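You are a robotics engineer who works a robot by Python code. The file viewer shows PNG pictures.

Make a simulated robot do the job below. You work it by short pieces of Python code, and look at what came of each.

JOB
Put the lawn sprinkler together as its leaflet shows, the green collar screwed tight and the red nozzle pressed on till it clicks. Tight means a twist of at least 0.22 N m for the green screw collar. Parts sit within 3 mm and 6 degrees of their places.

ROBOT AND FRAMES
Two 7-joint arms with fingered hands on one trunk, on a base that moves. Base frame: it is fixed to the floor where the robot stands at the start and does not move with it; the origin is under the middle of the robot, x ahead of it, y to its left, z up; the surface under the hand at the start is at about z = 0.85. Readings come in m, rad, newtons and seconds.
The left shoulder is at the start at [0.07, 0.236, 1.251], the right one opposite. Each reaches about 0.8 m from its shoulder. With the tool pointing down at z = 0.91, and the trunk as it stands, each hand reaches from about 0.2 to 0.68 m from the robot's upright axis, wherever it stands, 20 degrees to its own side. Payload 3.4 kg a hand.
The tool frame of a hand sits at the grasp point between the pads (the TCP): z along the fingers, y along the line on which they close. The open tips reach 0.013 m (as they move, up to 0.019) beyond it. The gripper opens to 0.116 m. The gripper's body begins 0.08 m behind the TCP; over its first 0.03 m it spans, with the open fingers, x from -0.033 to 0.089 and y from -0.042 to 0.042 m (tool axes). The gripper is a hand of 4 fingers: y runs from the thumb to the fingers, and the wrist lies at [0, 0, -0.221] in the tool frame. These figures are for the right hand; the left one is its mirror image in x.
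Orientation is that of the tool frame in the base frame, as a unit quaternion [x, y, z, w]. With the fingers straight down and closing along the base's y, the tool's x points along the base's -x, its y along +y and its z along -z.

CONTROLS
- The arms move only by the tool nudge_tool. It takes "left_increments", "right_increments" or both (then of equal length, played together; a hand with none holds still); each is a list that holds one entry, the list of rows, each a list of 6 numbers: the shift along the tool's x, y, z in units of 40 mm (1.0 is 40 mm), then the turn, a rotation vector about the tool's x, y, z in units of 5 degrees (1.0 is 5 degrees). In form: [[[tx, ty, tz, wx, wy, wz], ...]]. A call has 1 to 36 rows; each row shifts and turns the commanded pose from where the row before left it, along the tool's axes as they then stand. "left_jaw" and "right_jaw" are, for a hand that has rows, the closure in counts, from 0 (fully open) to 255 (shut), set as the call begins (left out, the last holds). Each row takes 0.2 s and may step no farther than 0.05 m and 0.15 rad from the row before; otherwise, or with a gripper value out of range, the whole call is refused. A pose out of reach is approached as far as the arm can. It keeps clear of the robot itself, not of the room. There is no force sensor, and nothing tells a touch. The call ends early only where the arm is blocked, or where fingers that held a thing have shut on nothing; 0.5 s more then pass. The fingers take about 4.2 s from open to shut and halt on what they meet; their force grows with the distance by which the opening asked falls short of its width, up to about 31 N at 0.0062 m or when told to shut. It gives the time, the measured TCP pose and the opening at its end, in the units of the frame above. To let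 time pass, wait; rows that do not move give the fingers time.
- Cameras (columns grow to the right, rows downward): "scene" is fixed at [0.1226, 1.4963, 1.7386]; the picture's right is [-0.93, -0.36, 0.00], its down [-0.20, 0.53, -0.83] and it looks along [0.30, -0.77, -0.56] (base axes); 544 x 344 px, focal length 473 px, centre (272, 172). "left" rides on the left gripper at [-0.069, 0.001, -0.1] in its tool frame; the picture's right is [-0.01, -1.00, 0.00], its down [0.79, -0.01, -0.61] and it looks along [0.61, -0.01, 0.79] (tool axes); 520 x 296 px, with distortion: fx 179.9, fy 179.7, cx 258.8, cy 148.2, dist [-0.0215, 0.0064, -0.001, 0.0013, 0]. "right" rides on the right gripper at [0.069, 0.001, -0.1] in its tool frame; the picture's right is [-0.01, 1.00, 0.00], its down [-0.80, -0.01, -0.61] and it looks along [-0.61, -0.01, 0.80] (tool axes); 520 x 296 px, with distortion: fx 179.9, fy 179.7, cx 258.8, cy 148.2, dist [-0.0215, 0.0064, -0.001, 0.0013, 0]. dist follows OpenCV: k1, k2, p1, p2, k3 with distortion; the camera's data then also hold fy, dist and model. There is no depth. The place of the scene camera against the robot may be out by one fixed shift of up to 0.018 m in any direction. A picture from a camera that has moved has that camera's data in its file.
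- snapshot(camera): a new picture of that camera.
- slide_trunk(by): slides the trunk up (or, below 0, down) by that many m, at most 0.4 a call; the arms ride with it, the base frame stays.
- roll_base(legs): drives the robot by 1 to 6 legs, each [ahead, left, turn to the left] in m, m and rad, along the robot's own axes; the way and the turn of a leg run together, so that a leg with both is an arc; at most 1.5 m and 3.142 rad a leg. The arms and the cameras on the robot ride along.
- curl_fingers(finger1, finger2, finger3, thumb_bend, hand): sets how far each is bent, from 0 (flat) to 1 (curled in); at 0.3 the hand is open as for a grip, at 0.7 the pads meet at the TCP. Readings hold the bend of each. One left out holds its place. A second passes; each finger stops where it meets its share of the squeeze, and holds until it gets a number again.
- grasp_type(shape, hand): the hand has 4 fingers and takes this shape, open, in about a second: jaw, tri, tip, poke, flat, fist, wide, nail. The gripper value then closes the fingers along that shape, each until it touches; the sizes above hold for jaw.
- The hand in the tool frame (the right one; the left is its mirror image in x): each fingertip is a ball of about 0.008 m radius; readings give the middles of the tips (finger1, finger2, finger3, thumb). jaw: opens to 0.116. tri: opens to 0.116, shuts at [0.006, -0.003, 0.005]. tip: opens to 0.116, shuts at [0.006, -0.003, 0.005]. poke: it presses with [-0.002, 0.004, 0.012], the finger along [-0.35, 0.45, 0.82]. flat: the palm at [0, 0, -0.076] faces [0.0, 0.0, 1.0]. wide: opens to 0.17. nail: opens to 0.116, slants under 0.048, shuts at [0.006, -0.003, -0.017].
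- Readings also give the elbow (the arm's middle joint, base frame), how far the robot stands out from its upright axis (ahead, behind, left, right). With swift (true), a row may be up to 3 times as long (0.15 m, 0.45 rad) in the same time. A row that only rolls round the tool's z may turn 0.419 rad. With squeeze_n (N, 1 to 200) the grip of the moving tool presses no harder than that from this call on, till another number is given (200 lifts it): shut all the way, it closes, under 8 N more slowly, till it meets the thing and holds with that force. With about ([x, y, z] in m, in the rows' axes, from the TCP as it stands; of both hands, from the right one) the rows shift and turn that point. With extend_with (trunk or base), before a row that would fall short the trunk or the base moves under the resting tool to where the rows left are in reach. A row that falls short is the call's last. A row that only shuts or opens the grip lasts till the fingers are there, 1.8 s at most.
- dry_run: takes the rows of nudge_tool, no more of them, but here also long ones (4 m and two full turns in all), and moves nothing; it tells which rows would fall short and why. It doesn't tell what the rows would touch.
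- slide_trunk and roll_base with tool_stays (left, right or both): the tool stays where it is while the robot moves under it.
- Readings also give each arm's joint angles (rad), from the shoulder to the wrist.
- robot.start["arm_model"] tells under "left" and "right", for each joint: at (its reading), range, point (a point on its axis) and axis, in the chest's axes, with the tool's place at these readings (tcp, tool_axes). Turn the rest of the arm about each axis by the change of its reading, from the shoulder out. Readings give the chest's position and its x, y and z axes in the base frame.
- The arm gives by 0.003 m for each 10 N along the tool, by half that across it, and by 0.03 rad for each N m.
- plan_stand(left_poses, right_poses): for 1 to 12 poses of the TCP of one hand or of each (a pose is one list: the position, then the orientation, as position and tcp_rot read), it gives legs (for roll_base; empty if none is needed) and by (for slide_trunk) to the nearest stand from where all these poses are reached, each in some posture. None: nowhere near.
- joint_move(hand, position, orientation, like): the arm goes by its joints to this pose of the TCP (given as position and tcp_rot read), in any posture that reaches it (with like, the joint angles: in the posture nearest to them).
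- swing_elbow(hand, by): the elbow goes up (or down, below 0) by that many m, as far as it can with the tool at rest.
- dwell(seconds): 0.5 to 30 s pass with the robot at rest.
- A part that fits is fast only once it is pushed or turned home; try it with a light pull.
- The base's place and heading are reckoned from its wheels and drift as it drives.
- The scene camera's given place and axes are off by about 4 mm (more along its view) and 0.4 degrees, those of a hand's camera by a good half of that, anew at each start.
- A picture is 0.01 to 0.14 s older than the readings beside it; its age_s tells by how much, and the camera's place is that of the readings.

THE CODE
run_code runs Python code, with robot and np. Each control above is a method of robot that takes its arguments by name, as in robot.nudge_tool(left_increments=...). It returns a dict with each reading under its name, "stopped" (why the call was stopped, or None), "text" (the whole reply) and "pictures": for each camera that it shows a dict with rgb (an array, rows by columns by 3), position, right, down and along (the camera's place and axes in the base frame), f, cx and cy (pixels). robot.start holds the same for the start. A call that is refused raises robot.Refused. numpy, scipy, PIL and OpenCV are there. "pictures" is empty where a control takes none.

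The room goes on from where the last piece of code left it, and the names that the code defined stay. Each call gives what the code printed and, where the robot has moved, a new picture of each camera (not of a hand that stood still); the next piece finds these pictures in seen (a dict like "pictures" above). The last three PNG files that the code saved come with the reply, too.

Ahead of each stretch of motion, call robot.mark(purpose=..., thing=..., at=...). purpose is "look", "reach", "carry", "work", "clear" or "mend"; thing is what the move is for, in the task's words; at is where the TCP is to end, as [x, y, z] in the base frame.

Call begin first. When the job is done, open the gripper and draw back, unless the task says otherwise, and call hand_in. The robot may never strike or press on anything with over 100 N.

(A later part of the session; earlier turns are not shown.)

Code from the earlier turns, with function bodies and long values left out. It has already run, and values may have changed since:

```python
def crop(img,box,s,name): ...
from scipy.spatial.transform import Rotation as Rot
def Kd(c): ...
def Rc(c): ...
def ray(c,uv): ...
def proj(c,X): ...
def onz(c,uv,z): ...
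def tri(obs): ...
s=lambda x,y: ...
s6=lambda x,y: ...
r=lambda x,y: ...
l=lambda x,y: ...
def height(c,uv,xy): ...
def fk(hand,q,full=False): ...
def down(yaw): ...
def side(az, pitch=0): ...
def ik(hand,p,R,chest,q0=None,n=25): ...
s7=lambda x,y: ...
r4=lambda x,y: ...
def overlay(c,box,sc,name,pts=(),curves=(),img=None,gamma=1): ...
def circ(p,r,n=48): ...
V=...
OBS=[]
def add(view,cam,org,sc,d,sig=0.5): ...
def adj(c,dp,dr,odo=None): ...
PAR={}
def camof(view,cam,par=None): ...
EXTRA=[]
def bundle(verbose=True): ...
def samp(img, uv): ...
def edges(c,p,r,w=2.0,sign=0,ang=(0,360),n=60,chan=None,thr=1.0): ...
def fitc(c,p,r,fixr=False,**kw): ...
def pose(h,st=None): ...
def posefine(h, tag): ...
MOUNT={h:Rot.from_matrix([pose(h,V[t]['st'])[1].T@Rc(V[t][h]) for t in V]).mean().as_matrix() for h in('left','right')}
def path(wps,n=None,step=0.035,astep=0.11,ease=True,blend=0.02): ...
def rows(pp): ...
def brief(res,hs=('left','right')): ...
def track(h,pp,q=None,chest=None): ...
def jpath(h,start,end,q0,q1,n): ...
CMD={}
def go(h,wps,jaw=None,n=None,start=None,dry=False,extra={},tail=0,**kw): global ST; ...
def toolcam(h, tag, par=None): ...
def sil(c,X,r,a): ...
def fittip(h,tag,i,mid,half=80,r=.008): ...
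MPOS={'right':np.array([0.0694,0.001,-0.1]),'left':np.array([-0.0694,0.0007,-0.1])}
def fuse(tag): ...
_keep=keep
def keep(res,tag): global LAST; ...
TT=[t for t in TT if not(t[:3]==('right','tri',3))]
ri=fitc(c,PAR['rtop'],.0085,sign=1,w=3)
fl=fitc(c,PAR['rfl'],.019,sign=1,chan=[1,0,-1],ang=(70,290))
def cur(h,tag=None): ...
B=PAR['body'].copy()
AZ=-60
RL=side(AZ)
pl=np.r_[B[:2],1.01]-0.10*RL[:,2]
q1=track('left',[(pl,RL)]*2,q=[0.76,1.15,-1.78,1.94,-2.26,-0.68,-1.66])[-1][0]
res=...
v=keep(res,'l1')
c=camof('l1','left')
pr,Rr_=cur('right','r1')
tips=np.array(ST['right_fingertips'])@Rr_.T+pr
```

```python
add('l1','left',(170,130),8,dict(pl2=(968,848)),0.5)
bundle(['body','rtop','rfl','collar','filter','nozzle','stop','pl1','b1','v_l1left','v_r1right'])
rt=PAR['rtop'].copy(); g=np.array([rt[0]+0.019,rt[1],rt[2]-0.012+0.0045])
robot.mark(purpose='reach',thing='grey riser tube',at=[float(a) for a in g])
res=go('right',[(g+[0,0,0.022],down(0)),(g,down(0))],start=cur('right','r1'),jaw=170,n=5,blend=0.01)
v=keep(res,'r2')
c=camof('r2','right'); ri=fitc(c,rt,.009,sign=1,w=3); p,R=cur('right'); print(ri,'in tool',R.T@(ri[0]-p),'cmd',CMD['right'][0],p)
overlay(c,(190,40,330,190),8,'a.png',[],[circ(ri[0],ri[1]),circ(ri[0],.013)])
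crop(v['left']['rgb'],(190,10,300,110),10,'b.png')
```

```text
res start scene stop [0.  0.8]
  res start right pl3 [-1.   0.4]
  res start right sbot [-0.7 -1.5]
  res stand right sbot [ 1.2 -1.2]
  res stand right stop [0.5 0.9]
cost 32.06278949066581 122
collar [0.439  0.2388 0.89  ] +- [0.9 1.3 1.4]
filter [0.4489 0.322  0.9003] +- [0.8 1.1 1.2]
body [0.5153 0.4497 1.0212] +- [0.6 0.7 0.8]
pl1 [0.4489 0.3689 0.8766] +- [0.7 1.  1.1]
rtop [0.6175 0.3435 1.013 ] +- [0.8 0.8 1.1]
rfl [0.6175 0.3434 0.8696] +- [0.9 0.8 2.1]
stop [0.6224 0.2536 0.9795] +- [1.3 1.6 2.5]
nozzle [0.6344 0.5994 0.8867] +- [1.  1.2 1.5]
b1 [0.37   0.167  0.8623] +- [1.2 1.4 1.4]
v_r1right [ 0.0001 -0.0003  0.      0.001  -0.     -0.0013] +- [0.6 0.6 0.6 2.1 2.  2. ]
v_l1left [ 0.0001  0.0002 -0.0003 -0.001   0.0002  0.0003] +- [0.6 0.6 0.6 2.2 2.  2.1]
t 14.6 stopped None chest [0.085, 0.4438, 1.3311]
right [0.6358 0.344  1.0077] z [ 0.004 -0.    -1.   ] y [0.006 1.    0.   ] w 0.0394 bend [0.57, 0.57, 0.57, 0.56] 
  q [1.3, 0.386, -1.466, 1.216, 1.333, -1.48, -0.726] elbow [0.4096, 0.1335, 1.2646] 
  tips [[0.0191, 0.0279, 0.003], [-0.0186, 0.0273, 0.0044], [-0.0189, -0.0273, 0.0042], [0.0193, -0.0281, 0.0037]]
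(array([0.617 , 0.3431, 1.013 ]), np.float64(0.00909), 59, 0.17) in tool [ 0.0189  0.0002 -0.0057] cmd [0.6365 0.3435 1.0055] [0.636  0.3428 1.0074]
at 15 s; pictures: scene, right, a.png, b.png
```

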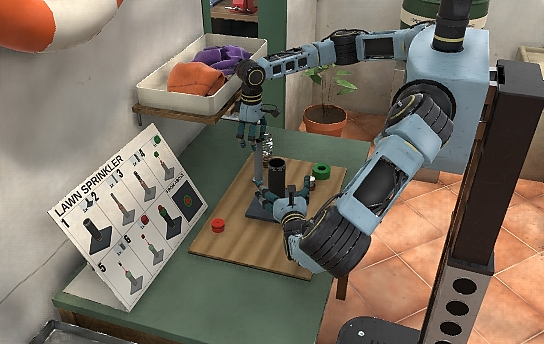

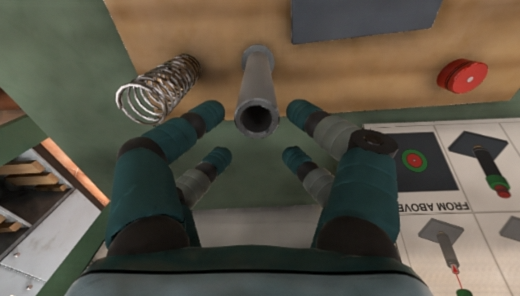

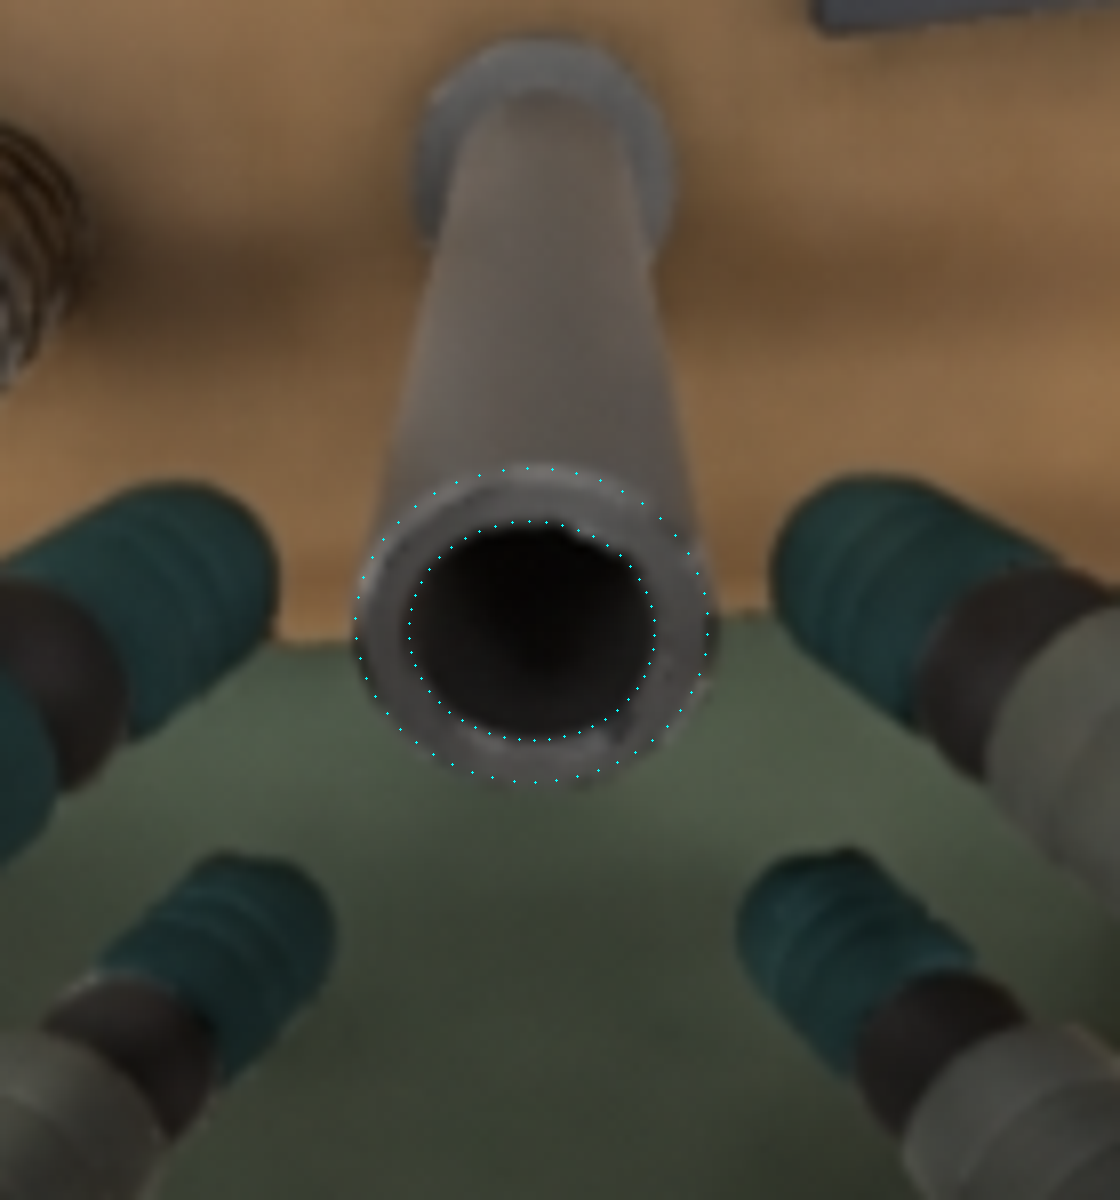

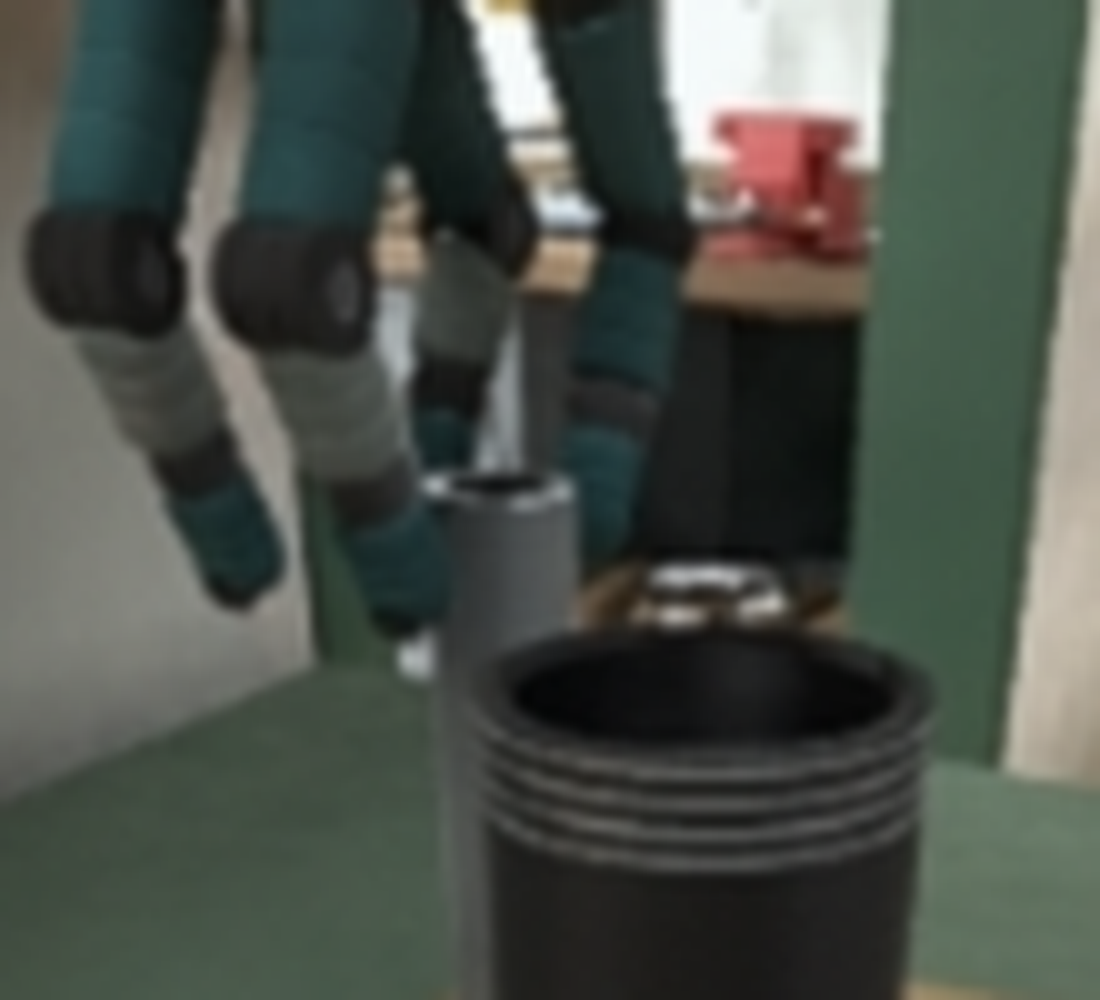

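```python
def grip(h,jaw,sq=None,n=1):
    a={h+'_increments':[[[0.]*6]*n],h+'_jaw':int(jaw)}
    if sq: a['squeeze_n']=sq
    res=robot.nudge_tool(**a); brief(res,(h,))
    global ST
    ST={k:v for k,v in res.items() if k!='pictures'}
    return res
res=grip('right',255,7); print(res['text'])
v=keep(res,'r3')
crop(v['right']['rgb'],(190,40,330,190),8,'a.png')
crop(v['left']['rgb'],(190,10,300,150),8,'b.png')
```

```text
t 17.4 stopped None chest [0.0851, 0.4437, 1.331]
right [0.6374 0.3419 1.0063] z [ 0.004 -0.    -1.   ] y [0.006 1.    0.   ] w 0.0161 bend [0.62, 0.71, 0.71, 0.62] 
  q [1.299, 0.387, -1.468, 1.218, 1.332, -1.478, -0.724] elbow [0.4108, 0.1343, 1.2631] 
  tips [[0.0189, 0.0191, 0.0037], [-0.0192, 0.006, 0.0044], [-0.0184, -0.0061, 0.0039], [0.0197, -0.0186, 0.0048]]
clock: 17.4
left_position: [0.4657, 0.536, 1.0096]
left_tcp_rot: [0.352, 0.612, -0.355, 0.613]
left_width: 0.1156
left_shape: jaw
left_bend: [0.3, 0.3, 0.3, 0.3]
left_fingertips: [[-0.0185, 0.0664, 0.0055], [0.0194, 0.0654, 0.0053], [0.0188, -0.0662, 0.0056], [-0.0193, -0.0658, 0.0046]]
left_joint angles: [0.723, 1.126, -1.752, 1.902, -2.285, -0.696, -1.649]
left_elbow: [0.2382, 0.9183, 1.2208]
right_position: [0.6374, 0.3419, 1.0063]
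right_tcp_rot: [0.003, 1.0, 0.0, 0.002]
right_width: 0.0161
right_shape: tri
right_bend: [0.62, 0.71, 0.71, 0.62]
right_fingertips: [[0.0189, 0.0191, 0.0037], [-0.0192, 0.006, 0.0044], [-0.0184, -0.0061, 0.0039], [0.0197, -0.0186, 0.0048]]
right_joint angles: [1.299, 0.387, -1.468, 1.218, 1.332, -1.478, -0.724]
right_elbow: [0.4108, 0.1343, 1.2631]
right joints allow a turn about the tool's z of: [3.84, -2.269]
trunk travel left (down, up): [-0.837, 0.103]
robot x, y, heading: [0.0785, 0.4455, 0.012]
stands out: [0.603, 0.263, 0.54, 0.381]
chest position: [0.0851, 0.4437, 1.331]
chest axes: [[0.9999, 0.0128, -0.0027], [-0.0128, 0.9999, -0.0007], [0.0027, 0.0007, 1.0]]
at 17 s; pictures: scene, right, a.png, b.png
```

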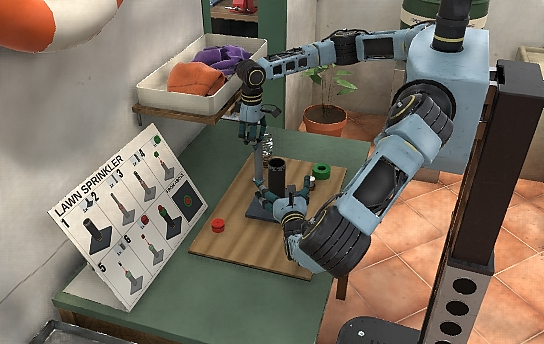

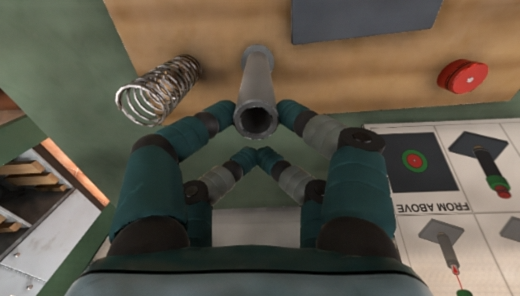

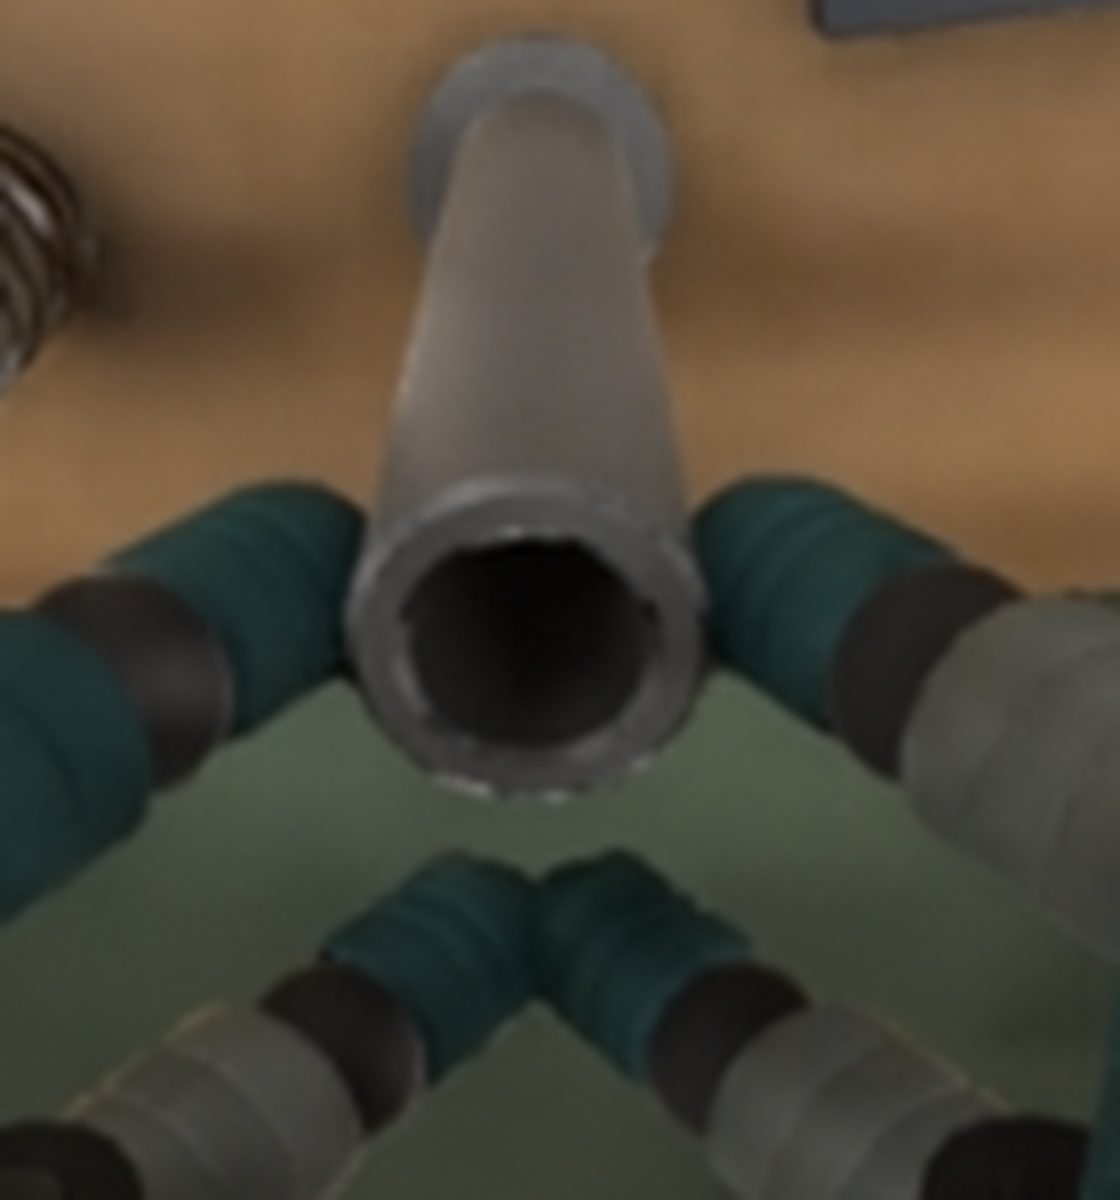

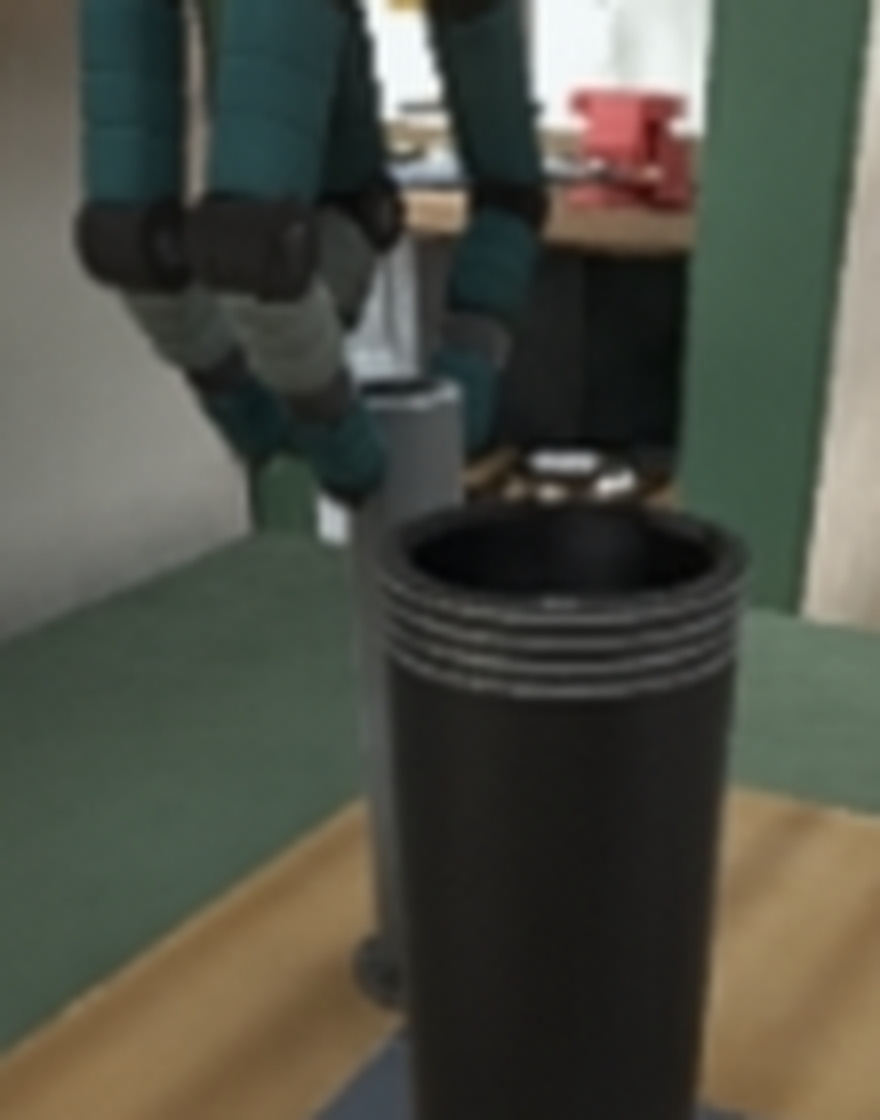

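```python
B=PAR['body'].copy()
robot.mark(purpose='carry',thing='grey riser tube',at=[float(B[0]+0.0185),float(B[1]),1.05])
res=go('right',[(CMD['right'][0]+[0,0,0.03],down(0))],start=CMD['right'],n=4)
v=keep(res,'r4')
crop(v['right']['rgb'],(190,30,330,190),7,'a.png')
def intool(tag,z,r,xy=(0.0185,0),h='right',**kw):
    return fitc(toolcam(h,tag),np.r_[xy,z],r,**kw)
for t in('r3','r4'):
    print(intool(t,-0.0065,.009,sign=1,w=3),intool(t,0.137,.0205,sign=1,chan=[1,0,-1],ang=(-110,110),w=3))
```

```text
t 18.6 stopped None chest [0.0851, 0.4438, 1.3311]
right [0.6353 0.3419 1.0354] z [ 0.004 -0.    -1.   ] y [0.006 1.    0.   ] w 0.0156 bend [0.62, 0.71, 0.71, 0.62] 
  q [1.339, 0.401, -1.438, 1.257, 1.353, -1.538, -0.709] elbow [0.4092, 0.1323, 1.2725] 
  tips [[0.0189, 0.0191, 0.0037], [-0.0192, 0.006, 0.0044], [-0.0184, -0.0061, 0.0039], [0.0197, -0.0186, 0.0048]]
(array([ 0.0185, -0.0001, -0.0065]), np.float64(0.00899), 60, 0.18) (array([ 0.0196, -0.0003,  0.137 ]), np.float64(0.02047), 60, 0.13)
(array([ 0.0185, -0.0001, -0.0065]), np.float64(0.00897), 60, 0.21) (array([0.0199, 0.0004, 0.137 ]), np.float64(0.0204), 60, 0.11)
at 19 s; pictures: scene, right, a.png
```

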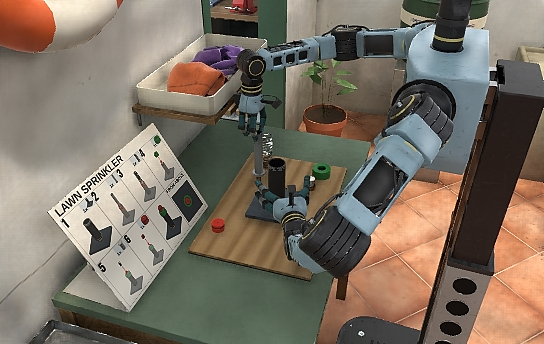

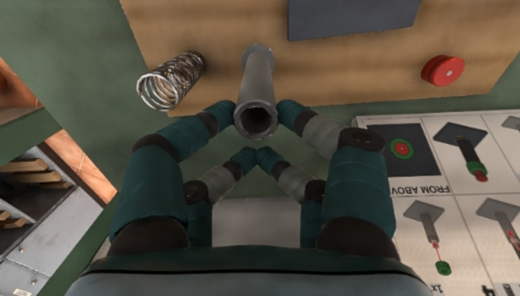

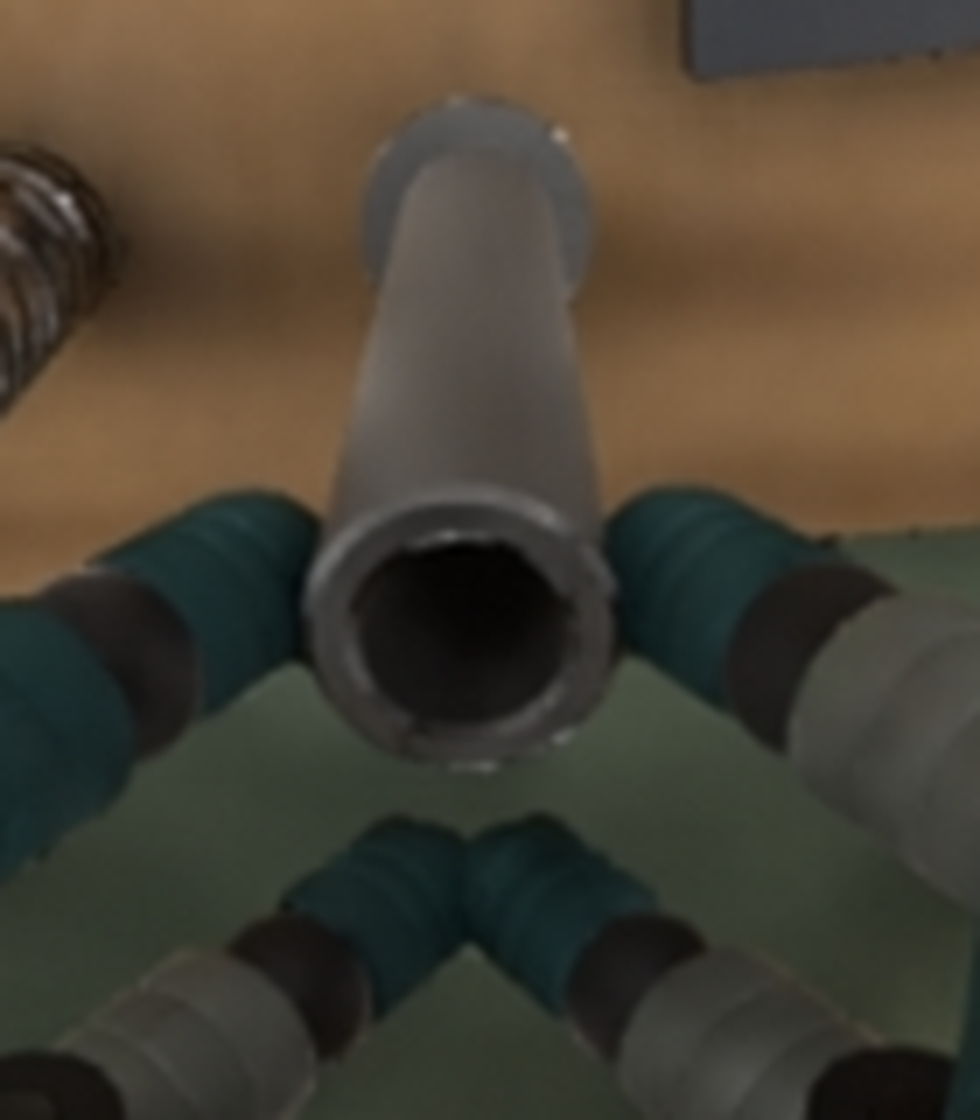

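```python
t=np.array([B[0]+0.0193,B[1]-0.0002,1.172]); p0=CMD['right'][0]
mid=np.r_[(p0[:2]*0.6+t[:2]*0.4),1.182]
res=go('right',[(mid,down(0)),(t,down(0))],start=CMD['right'],step=0.025,blend=0.025)
v=keep(res,'r5')
c=camof('l1','left'); c=dict(c,rgb=v['left']['rgb'])
overlay(c,(215,10,305,110),12,'b.png',[],[circ(B,.025),circ(B+[0,0,.007],.0205)],gamma=0.7)
overlay(toolcam('right','r5'),(225,30,290,100),16,'a.png',gamma=0.6)
print(intool('r5',-0.0065,.009,sign=1,w=3))
```

```text
t 21.4 stopped None chest [0.0845, 0.4443, 1.3303]
right [0.5332 0.4502 1.1735] z [ 0.004 -0.002 -1.   ] y [ 0.006  1.    -0.002] w 0.0156 bend [0.62, 0.71, 0.71, 0.62] 
  q [1.545, 0.26, -1.344, 1.567, 1.538, -1.787, -0.253] elbow [0.4271, 0.1677, 1.3317] 
  tips [[0.0189, 0.0191, 0.0037], [-0.0192, 0.006, 0.0044], [-0.0184, -0.0061, 0.0039], [0.0197, -0.0186, 0.0048]]
(array([ 0.0184,  0.    , -0.0065]), np.float64(0.00928), 60, 0.46)
at 21 s; pictures: scene, right, b.png, a.png
```

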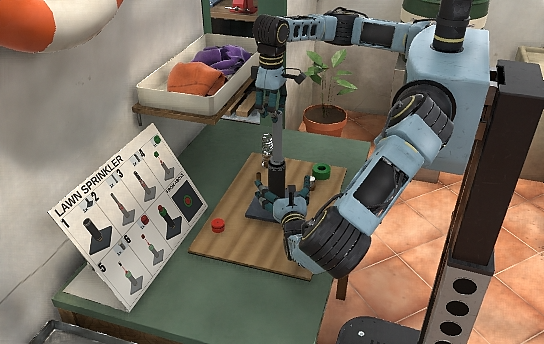

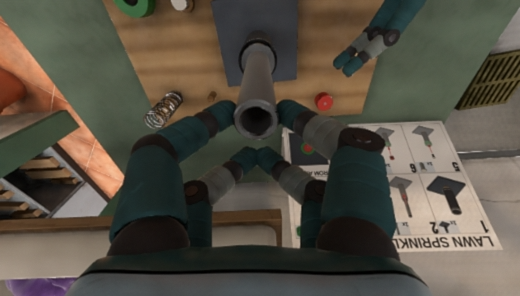

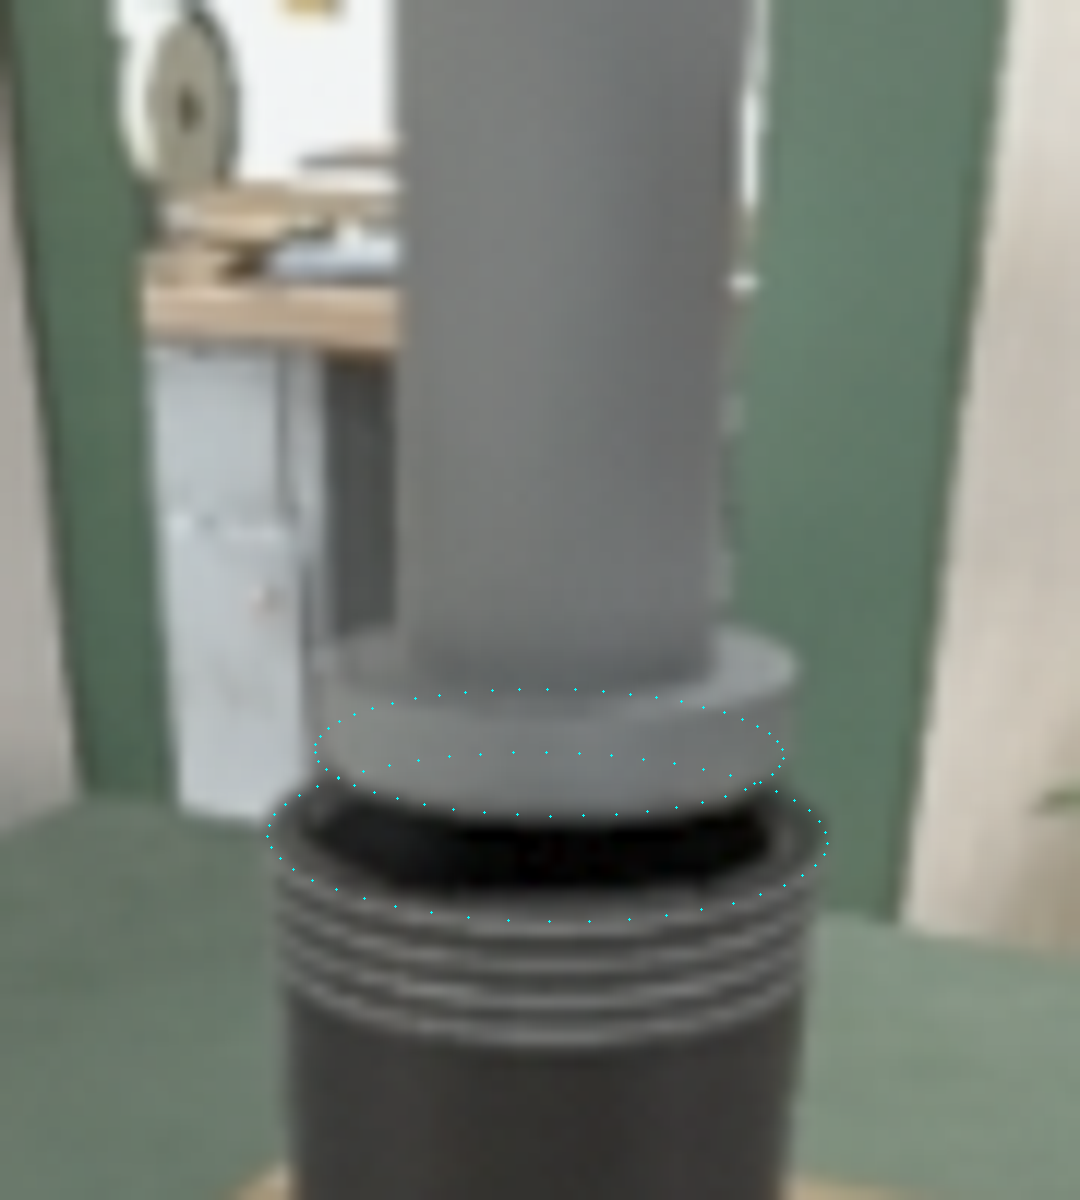

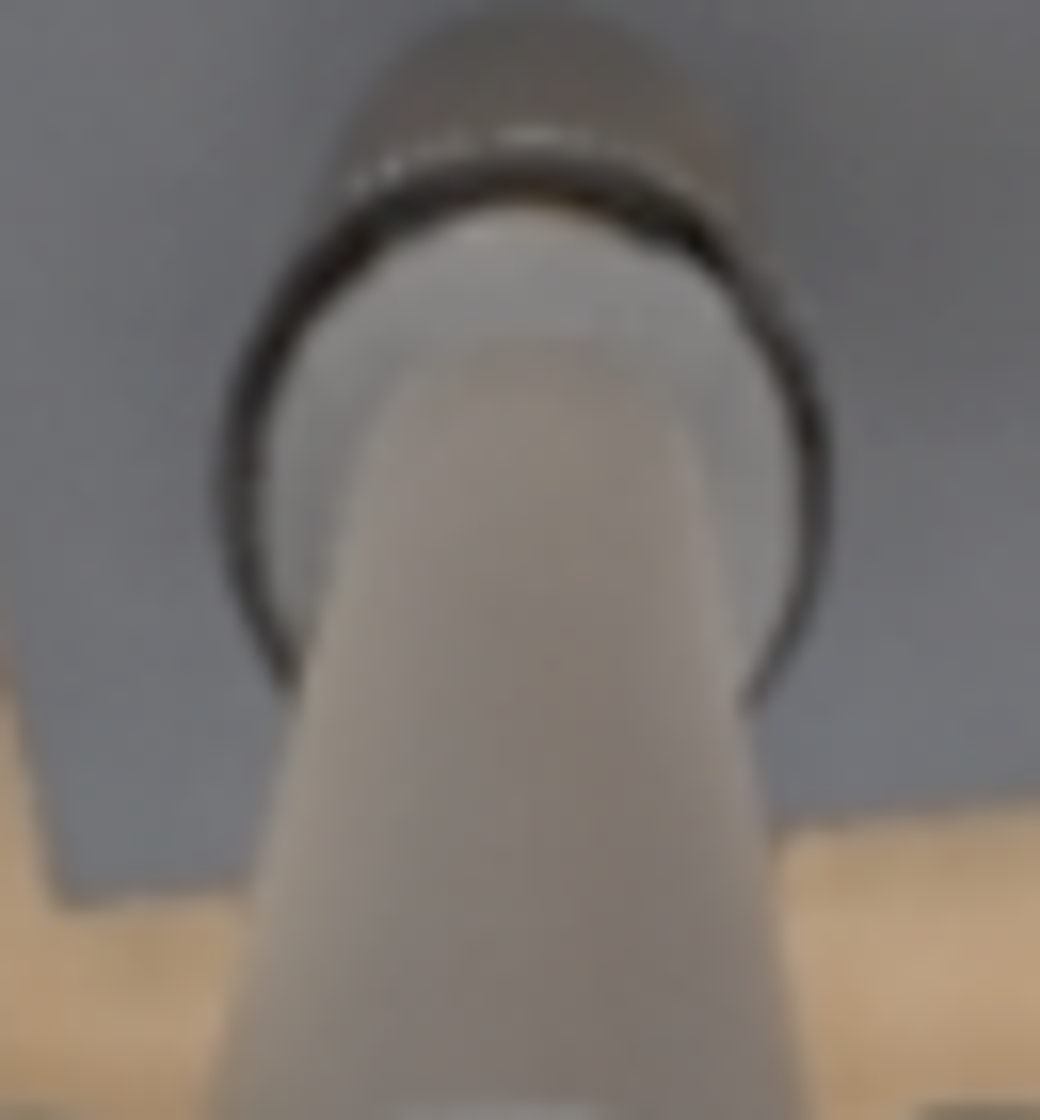

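```python
t=CMD['right'][0]+[0.0006,-0.0006,0]
res=go('right',[(t+[0,0,-0.003],down(0)),(t+[0,0,-0.02],down(0))],start=CMD['right'],step=0.005,blend=0.001)
v=keep(res,'r6')
def lv(tag,ref='l1'): return dict(camof(ref,'left'),rgb=V[tag]['left']['rgb'])
overlay(lv('r6'),(215,10,305,110),10,'b.png',[],[circ(B,.013)],gamma=0.7)
overlay(toolcam('right','r6'),(215,30,300,150),9,'a.png',gamma=0.6)
print(intool('r6',-0.0065,.009,sign=1,w=3))
```

```text
t 22.9 stopped None chest [0.0846, 0.4441, 1.3303]
right [0.5346 0.4479 1.1521] z [ 0.004 -0.    -1.   ] y [0.006 1.    0.   ] w 0.0156 bend [0.62, 0.71, 0.71, 0.62] 
  q [1.51, 0.269, -1.365, 1.576, 1.506, -1.756, -0.258] elbow [0.4267, 0.1664, 1.3204] 
  tips [[0.0189, 0.0191, 0.0037], [-0.0192, 0.006, 0.0044], [-0.0184, -0.0061, 0.0039], [0.0197, -0.0186, 0.0048]]
(array([ 0.0184,  0.0003, -0.0065]), np.float64(0.00914), 60, 0.38)
at 23 s; pictures: scene, right, b.png, a.png
```

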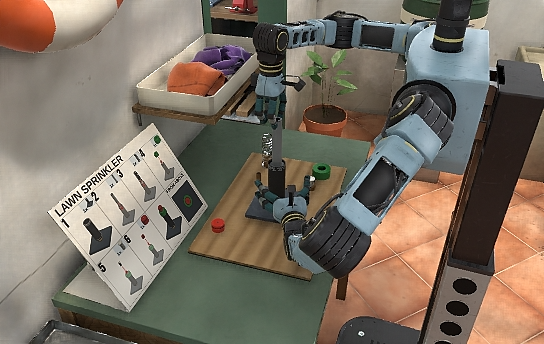

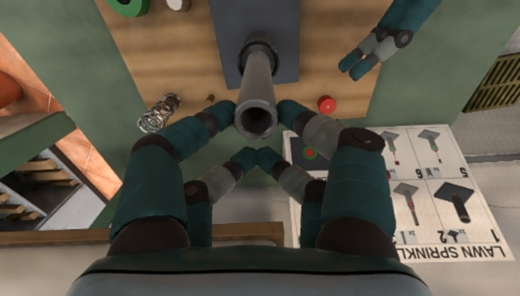

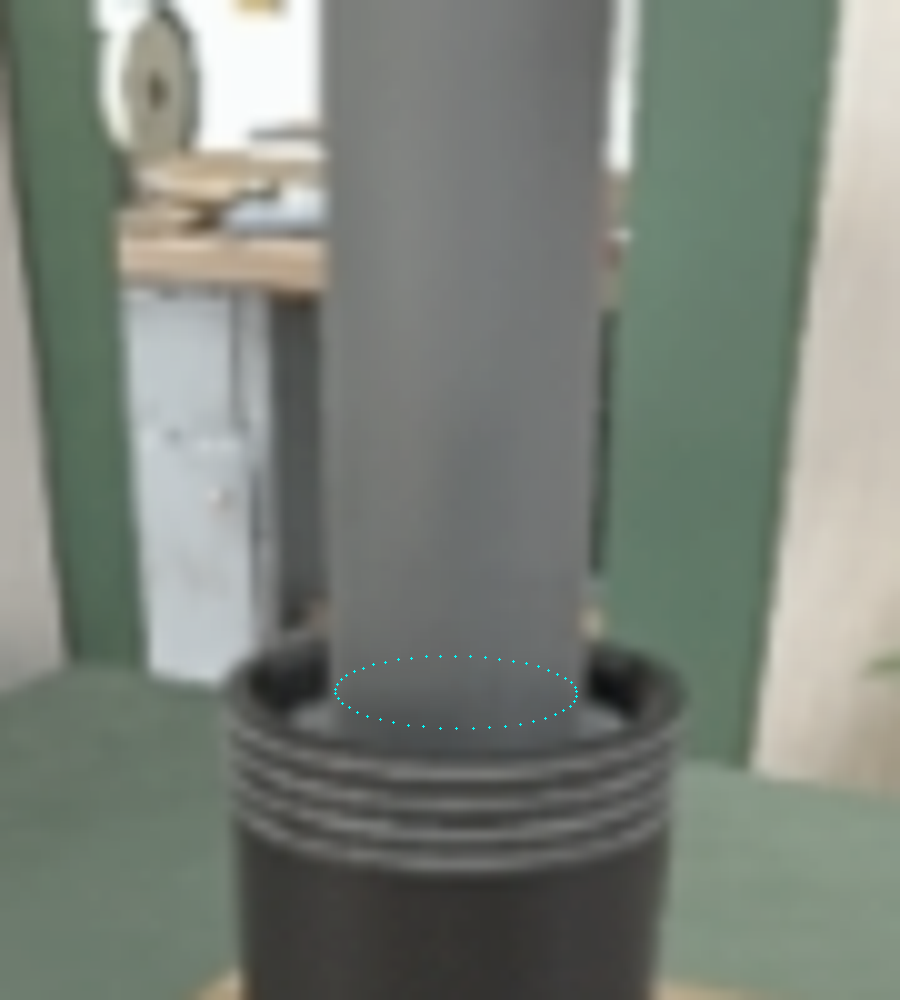

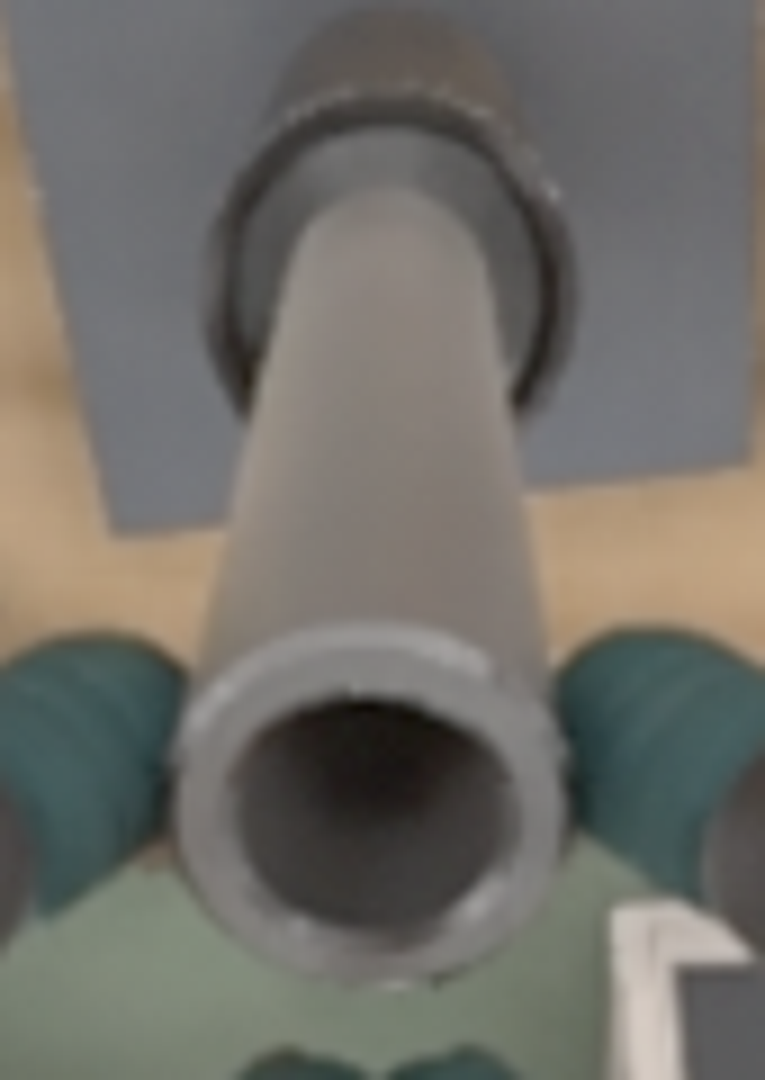

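```python
def seq(h,targets,jaw=None,start=None,extra={}):
    st=CMD[h] if start is None else start
    pp=[st]+[(np.array(p,float),R) for p,R in targets]; a={h+'_increments':[rows(pp)]}
    t=robot.dry_run(**a)['text']
    if 'would fall short' in t: print(t); return None
    if jaw is not None: a[h+'_jaw']=int(jaw)
    res=robot.nudge_tool(**a,**extra); CMD[h]=pp[-1]
    global ST
    ST={k:v for k,v in res.items() if k!='pictures'}; brief(res,(h,)); return res
p0=CMD['right'][0].copy()
zs=[1.144,1.128,1.108,1.088,1.072,1.061,1.055,1.051,1.048]
res=seq('right',[((p0[0]-0.0008*(i+1)/len(zs),p0[1],z),down(0)) for i,z in enumerate(zs)])
v=keep(res,'r7')
overlay(lv('r7'),(205,0,315,110),10,'b.png',[],[circ(np.r_[B[:2],1.0545],.013)],gamma=0.7)
overlay(toolcam('right','r7'),(205,50,310,160),9,'a.png',gamma=0.6)
print(intool('r7',-0.0065,.009,sign=1,w=3))
```

```text
t 25.1 stopped None chest [0.0845, 0.4441, 1.3303]
right [0.5339 0.4493 1.0486] z [ 0.004 -0.    -1.   ] y [0.006 1.    0.   ] w 0.0156 bend [0.62, 0.71, 0.71, 0.62] 
  q [1.339, 0.279, -1.48, 1.571, 1.342, -1.59, -0.276] elbow [0.4179, 0.1619, 1.2721] 
  tips [[0.0189, 0.0191, 0.0037], [-0.0192, 0.006, 0.0044], [-0.0184, -0.0061, 0.0039], [0.0197, -0.0186, 0.0048]]
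(array([ 0.0186, -0.    , -0.0065]), np.float64(0.00906), 60, 0.19)
at 25 s; pictures: scene, right, b.png, a.png
```

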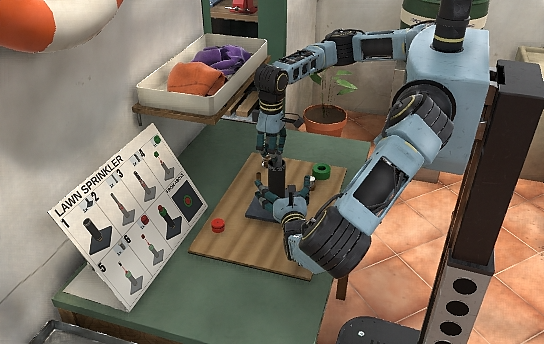

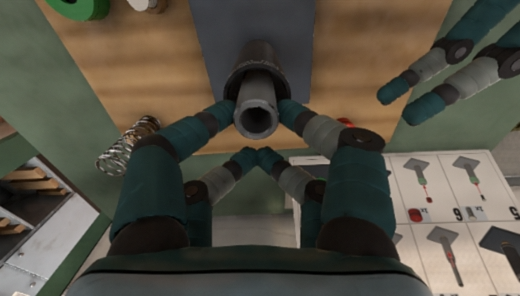

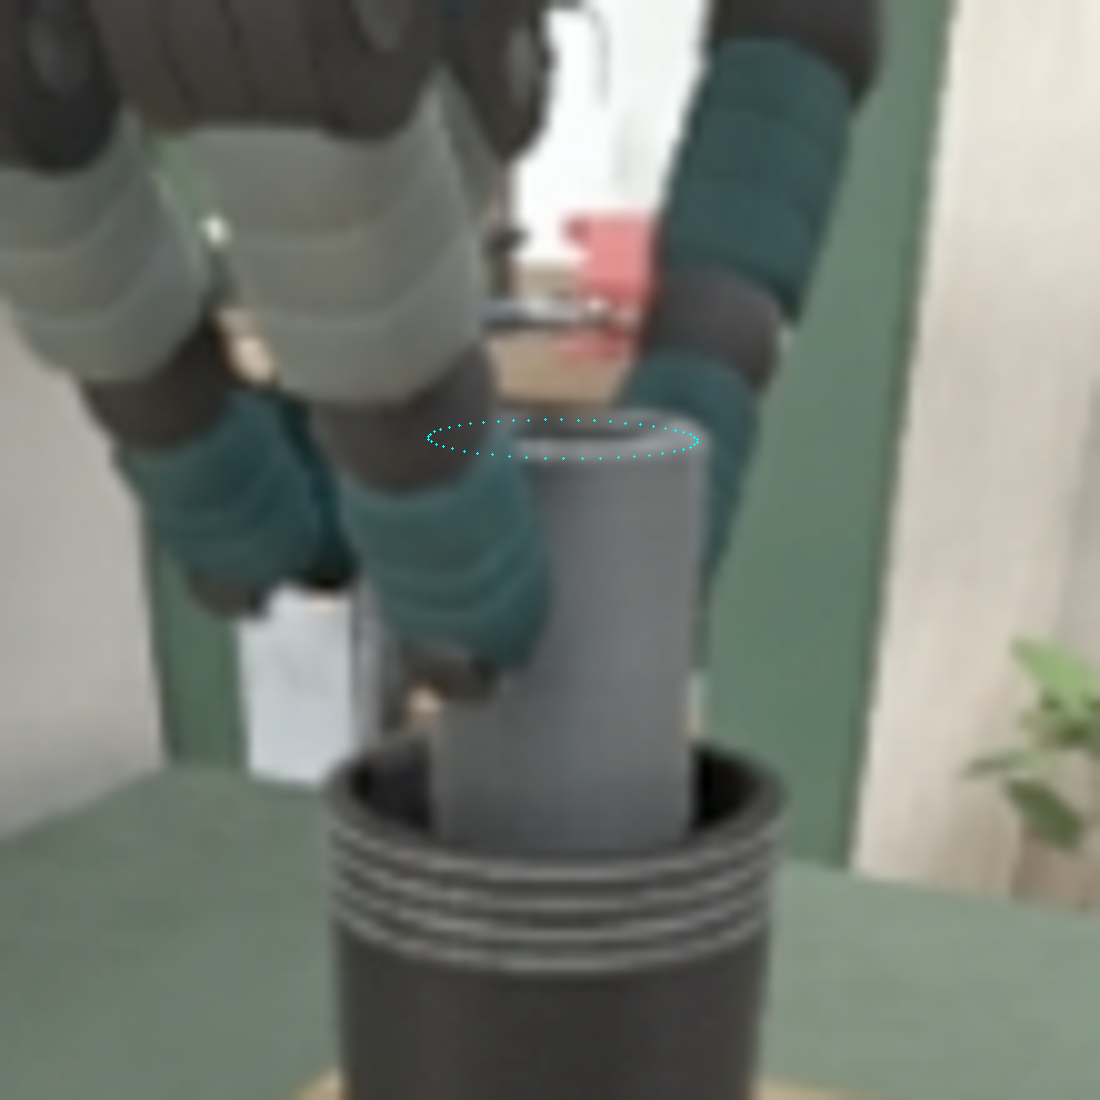

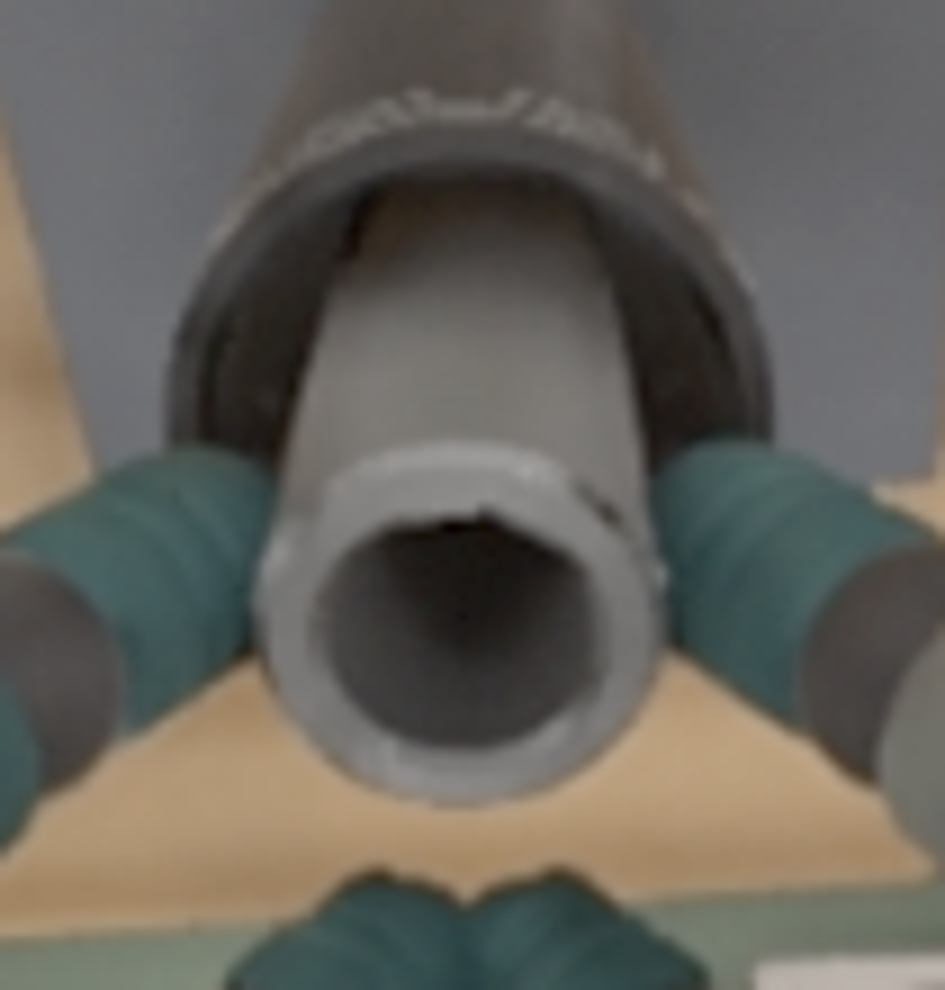

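```python
p0=CMD['right'][0].copy()
res=seq('right',[(p0+[0,0,-d],down(0)) for d in (.002,.0035,.005)])
v=keep(res,'r8')
overlay(lv('r8'),(205,0,315,110),10,'b.png',[],[circ(np.r_[B[:2],1.0495],.013)],gamma=0.7)
print(intool('r8',-0.0065,.009,sign=1,w=3))
```

```text
t 26.2 stopped None chest [0.0829, 0.4459, 1.3309]
right [0.5334 0.4496 1.045 ] z [ 0.002 -0.    -1.   ] y [0.006 1.    0.   ] w 0.0158 bend [0.63, 0.71, 0.71, 0.62] 
  q [1.333, 0.278, -1.484, 1.562, 1.339, -1.585, -0.279] elbow [0.4225, 0.1624, 1.2696] 
  tips [[0.0189, 0.0191, 0.0037], [-0.0192, 0.006, 0.0044], [-0.0184, -0.0061, 0.0039], [0.0197, -0.0186, 0.0048]]
(array([ 0.0181,  0.0001, -0.0065]), np.float64(0.0092), 60, 0.13)
at 26 s; pictures: scene, left, b.png
```

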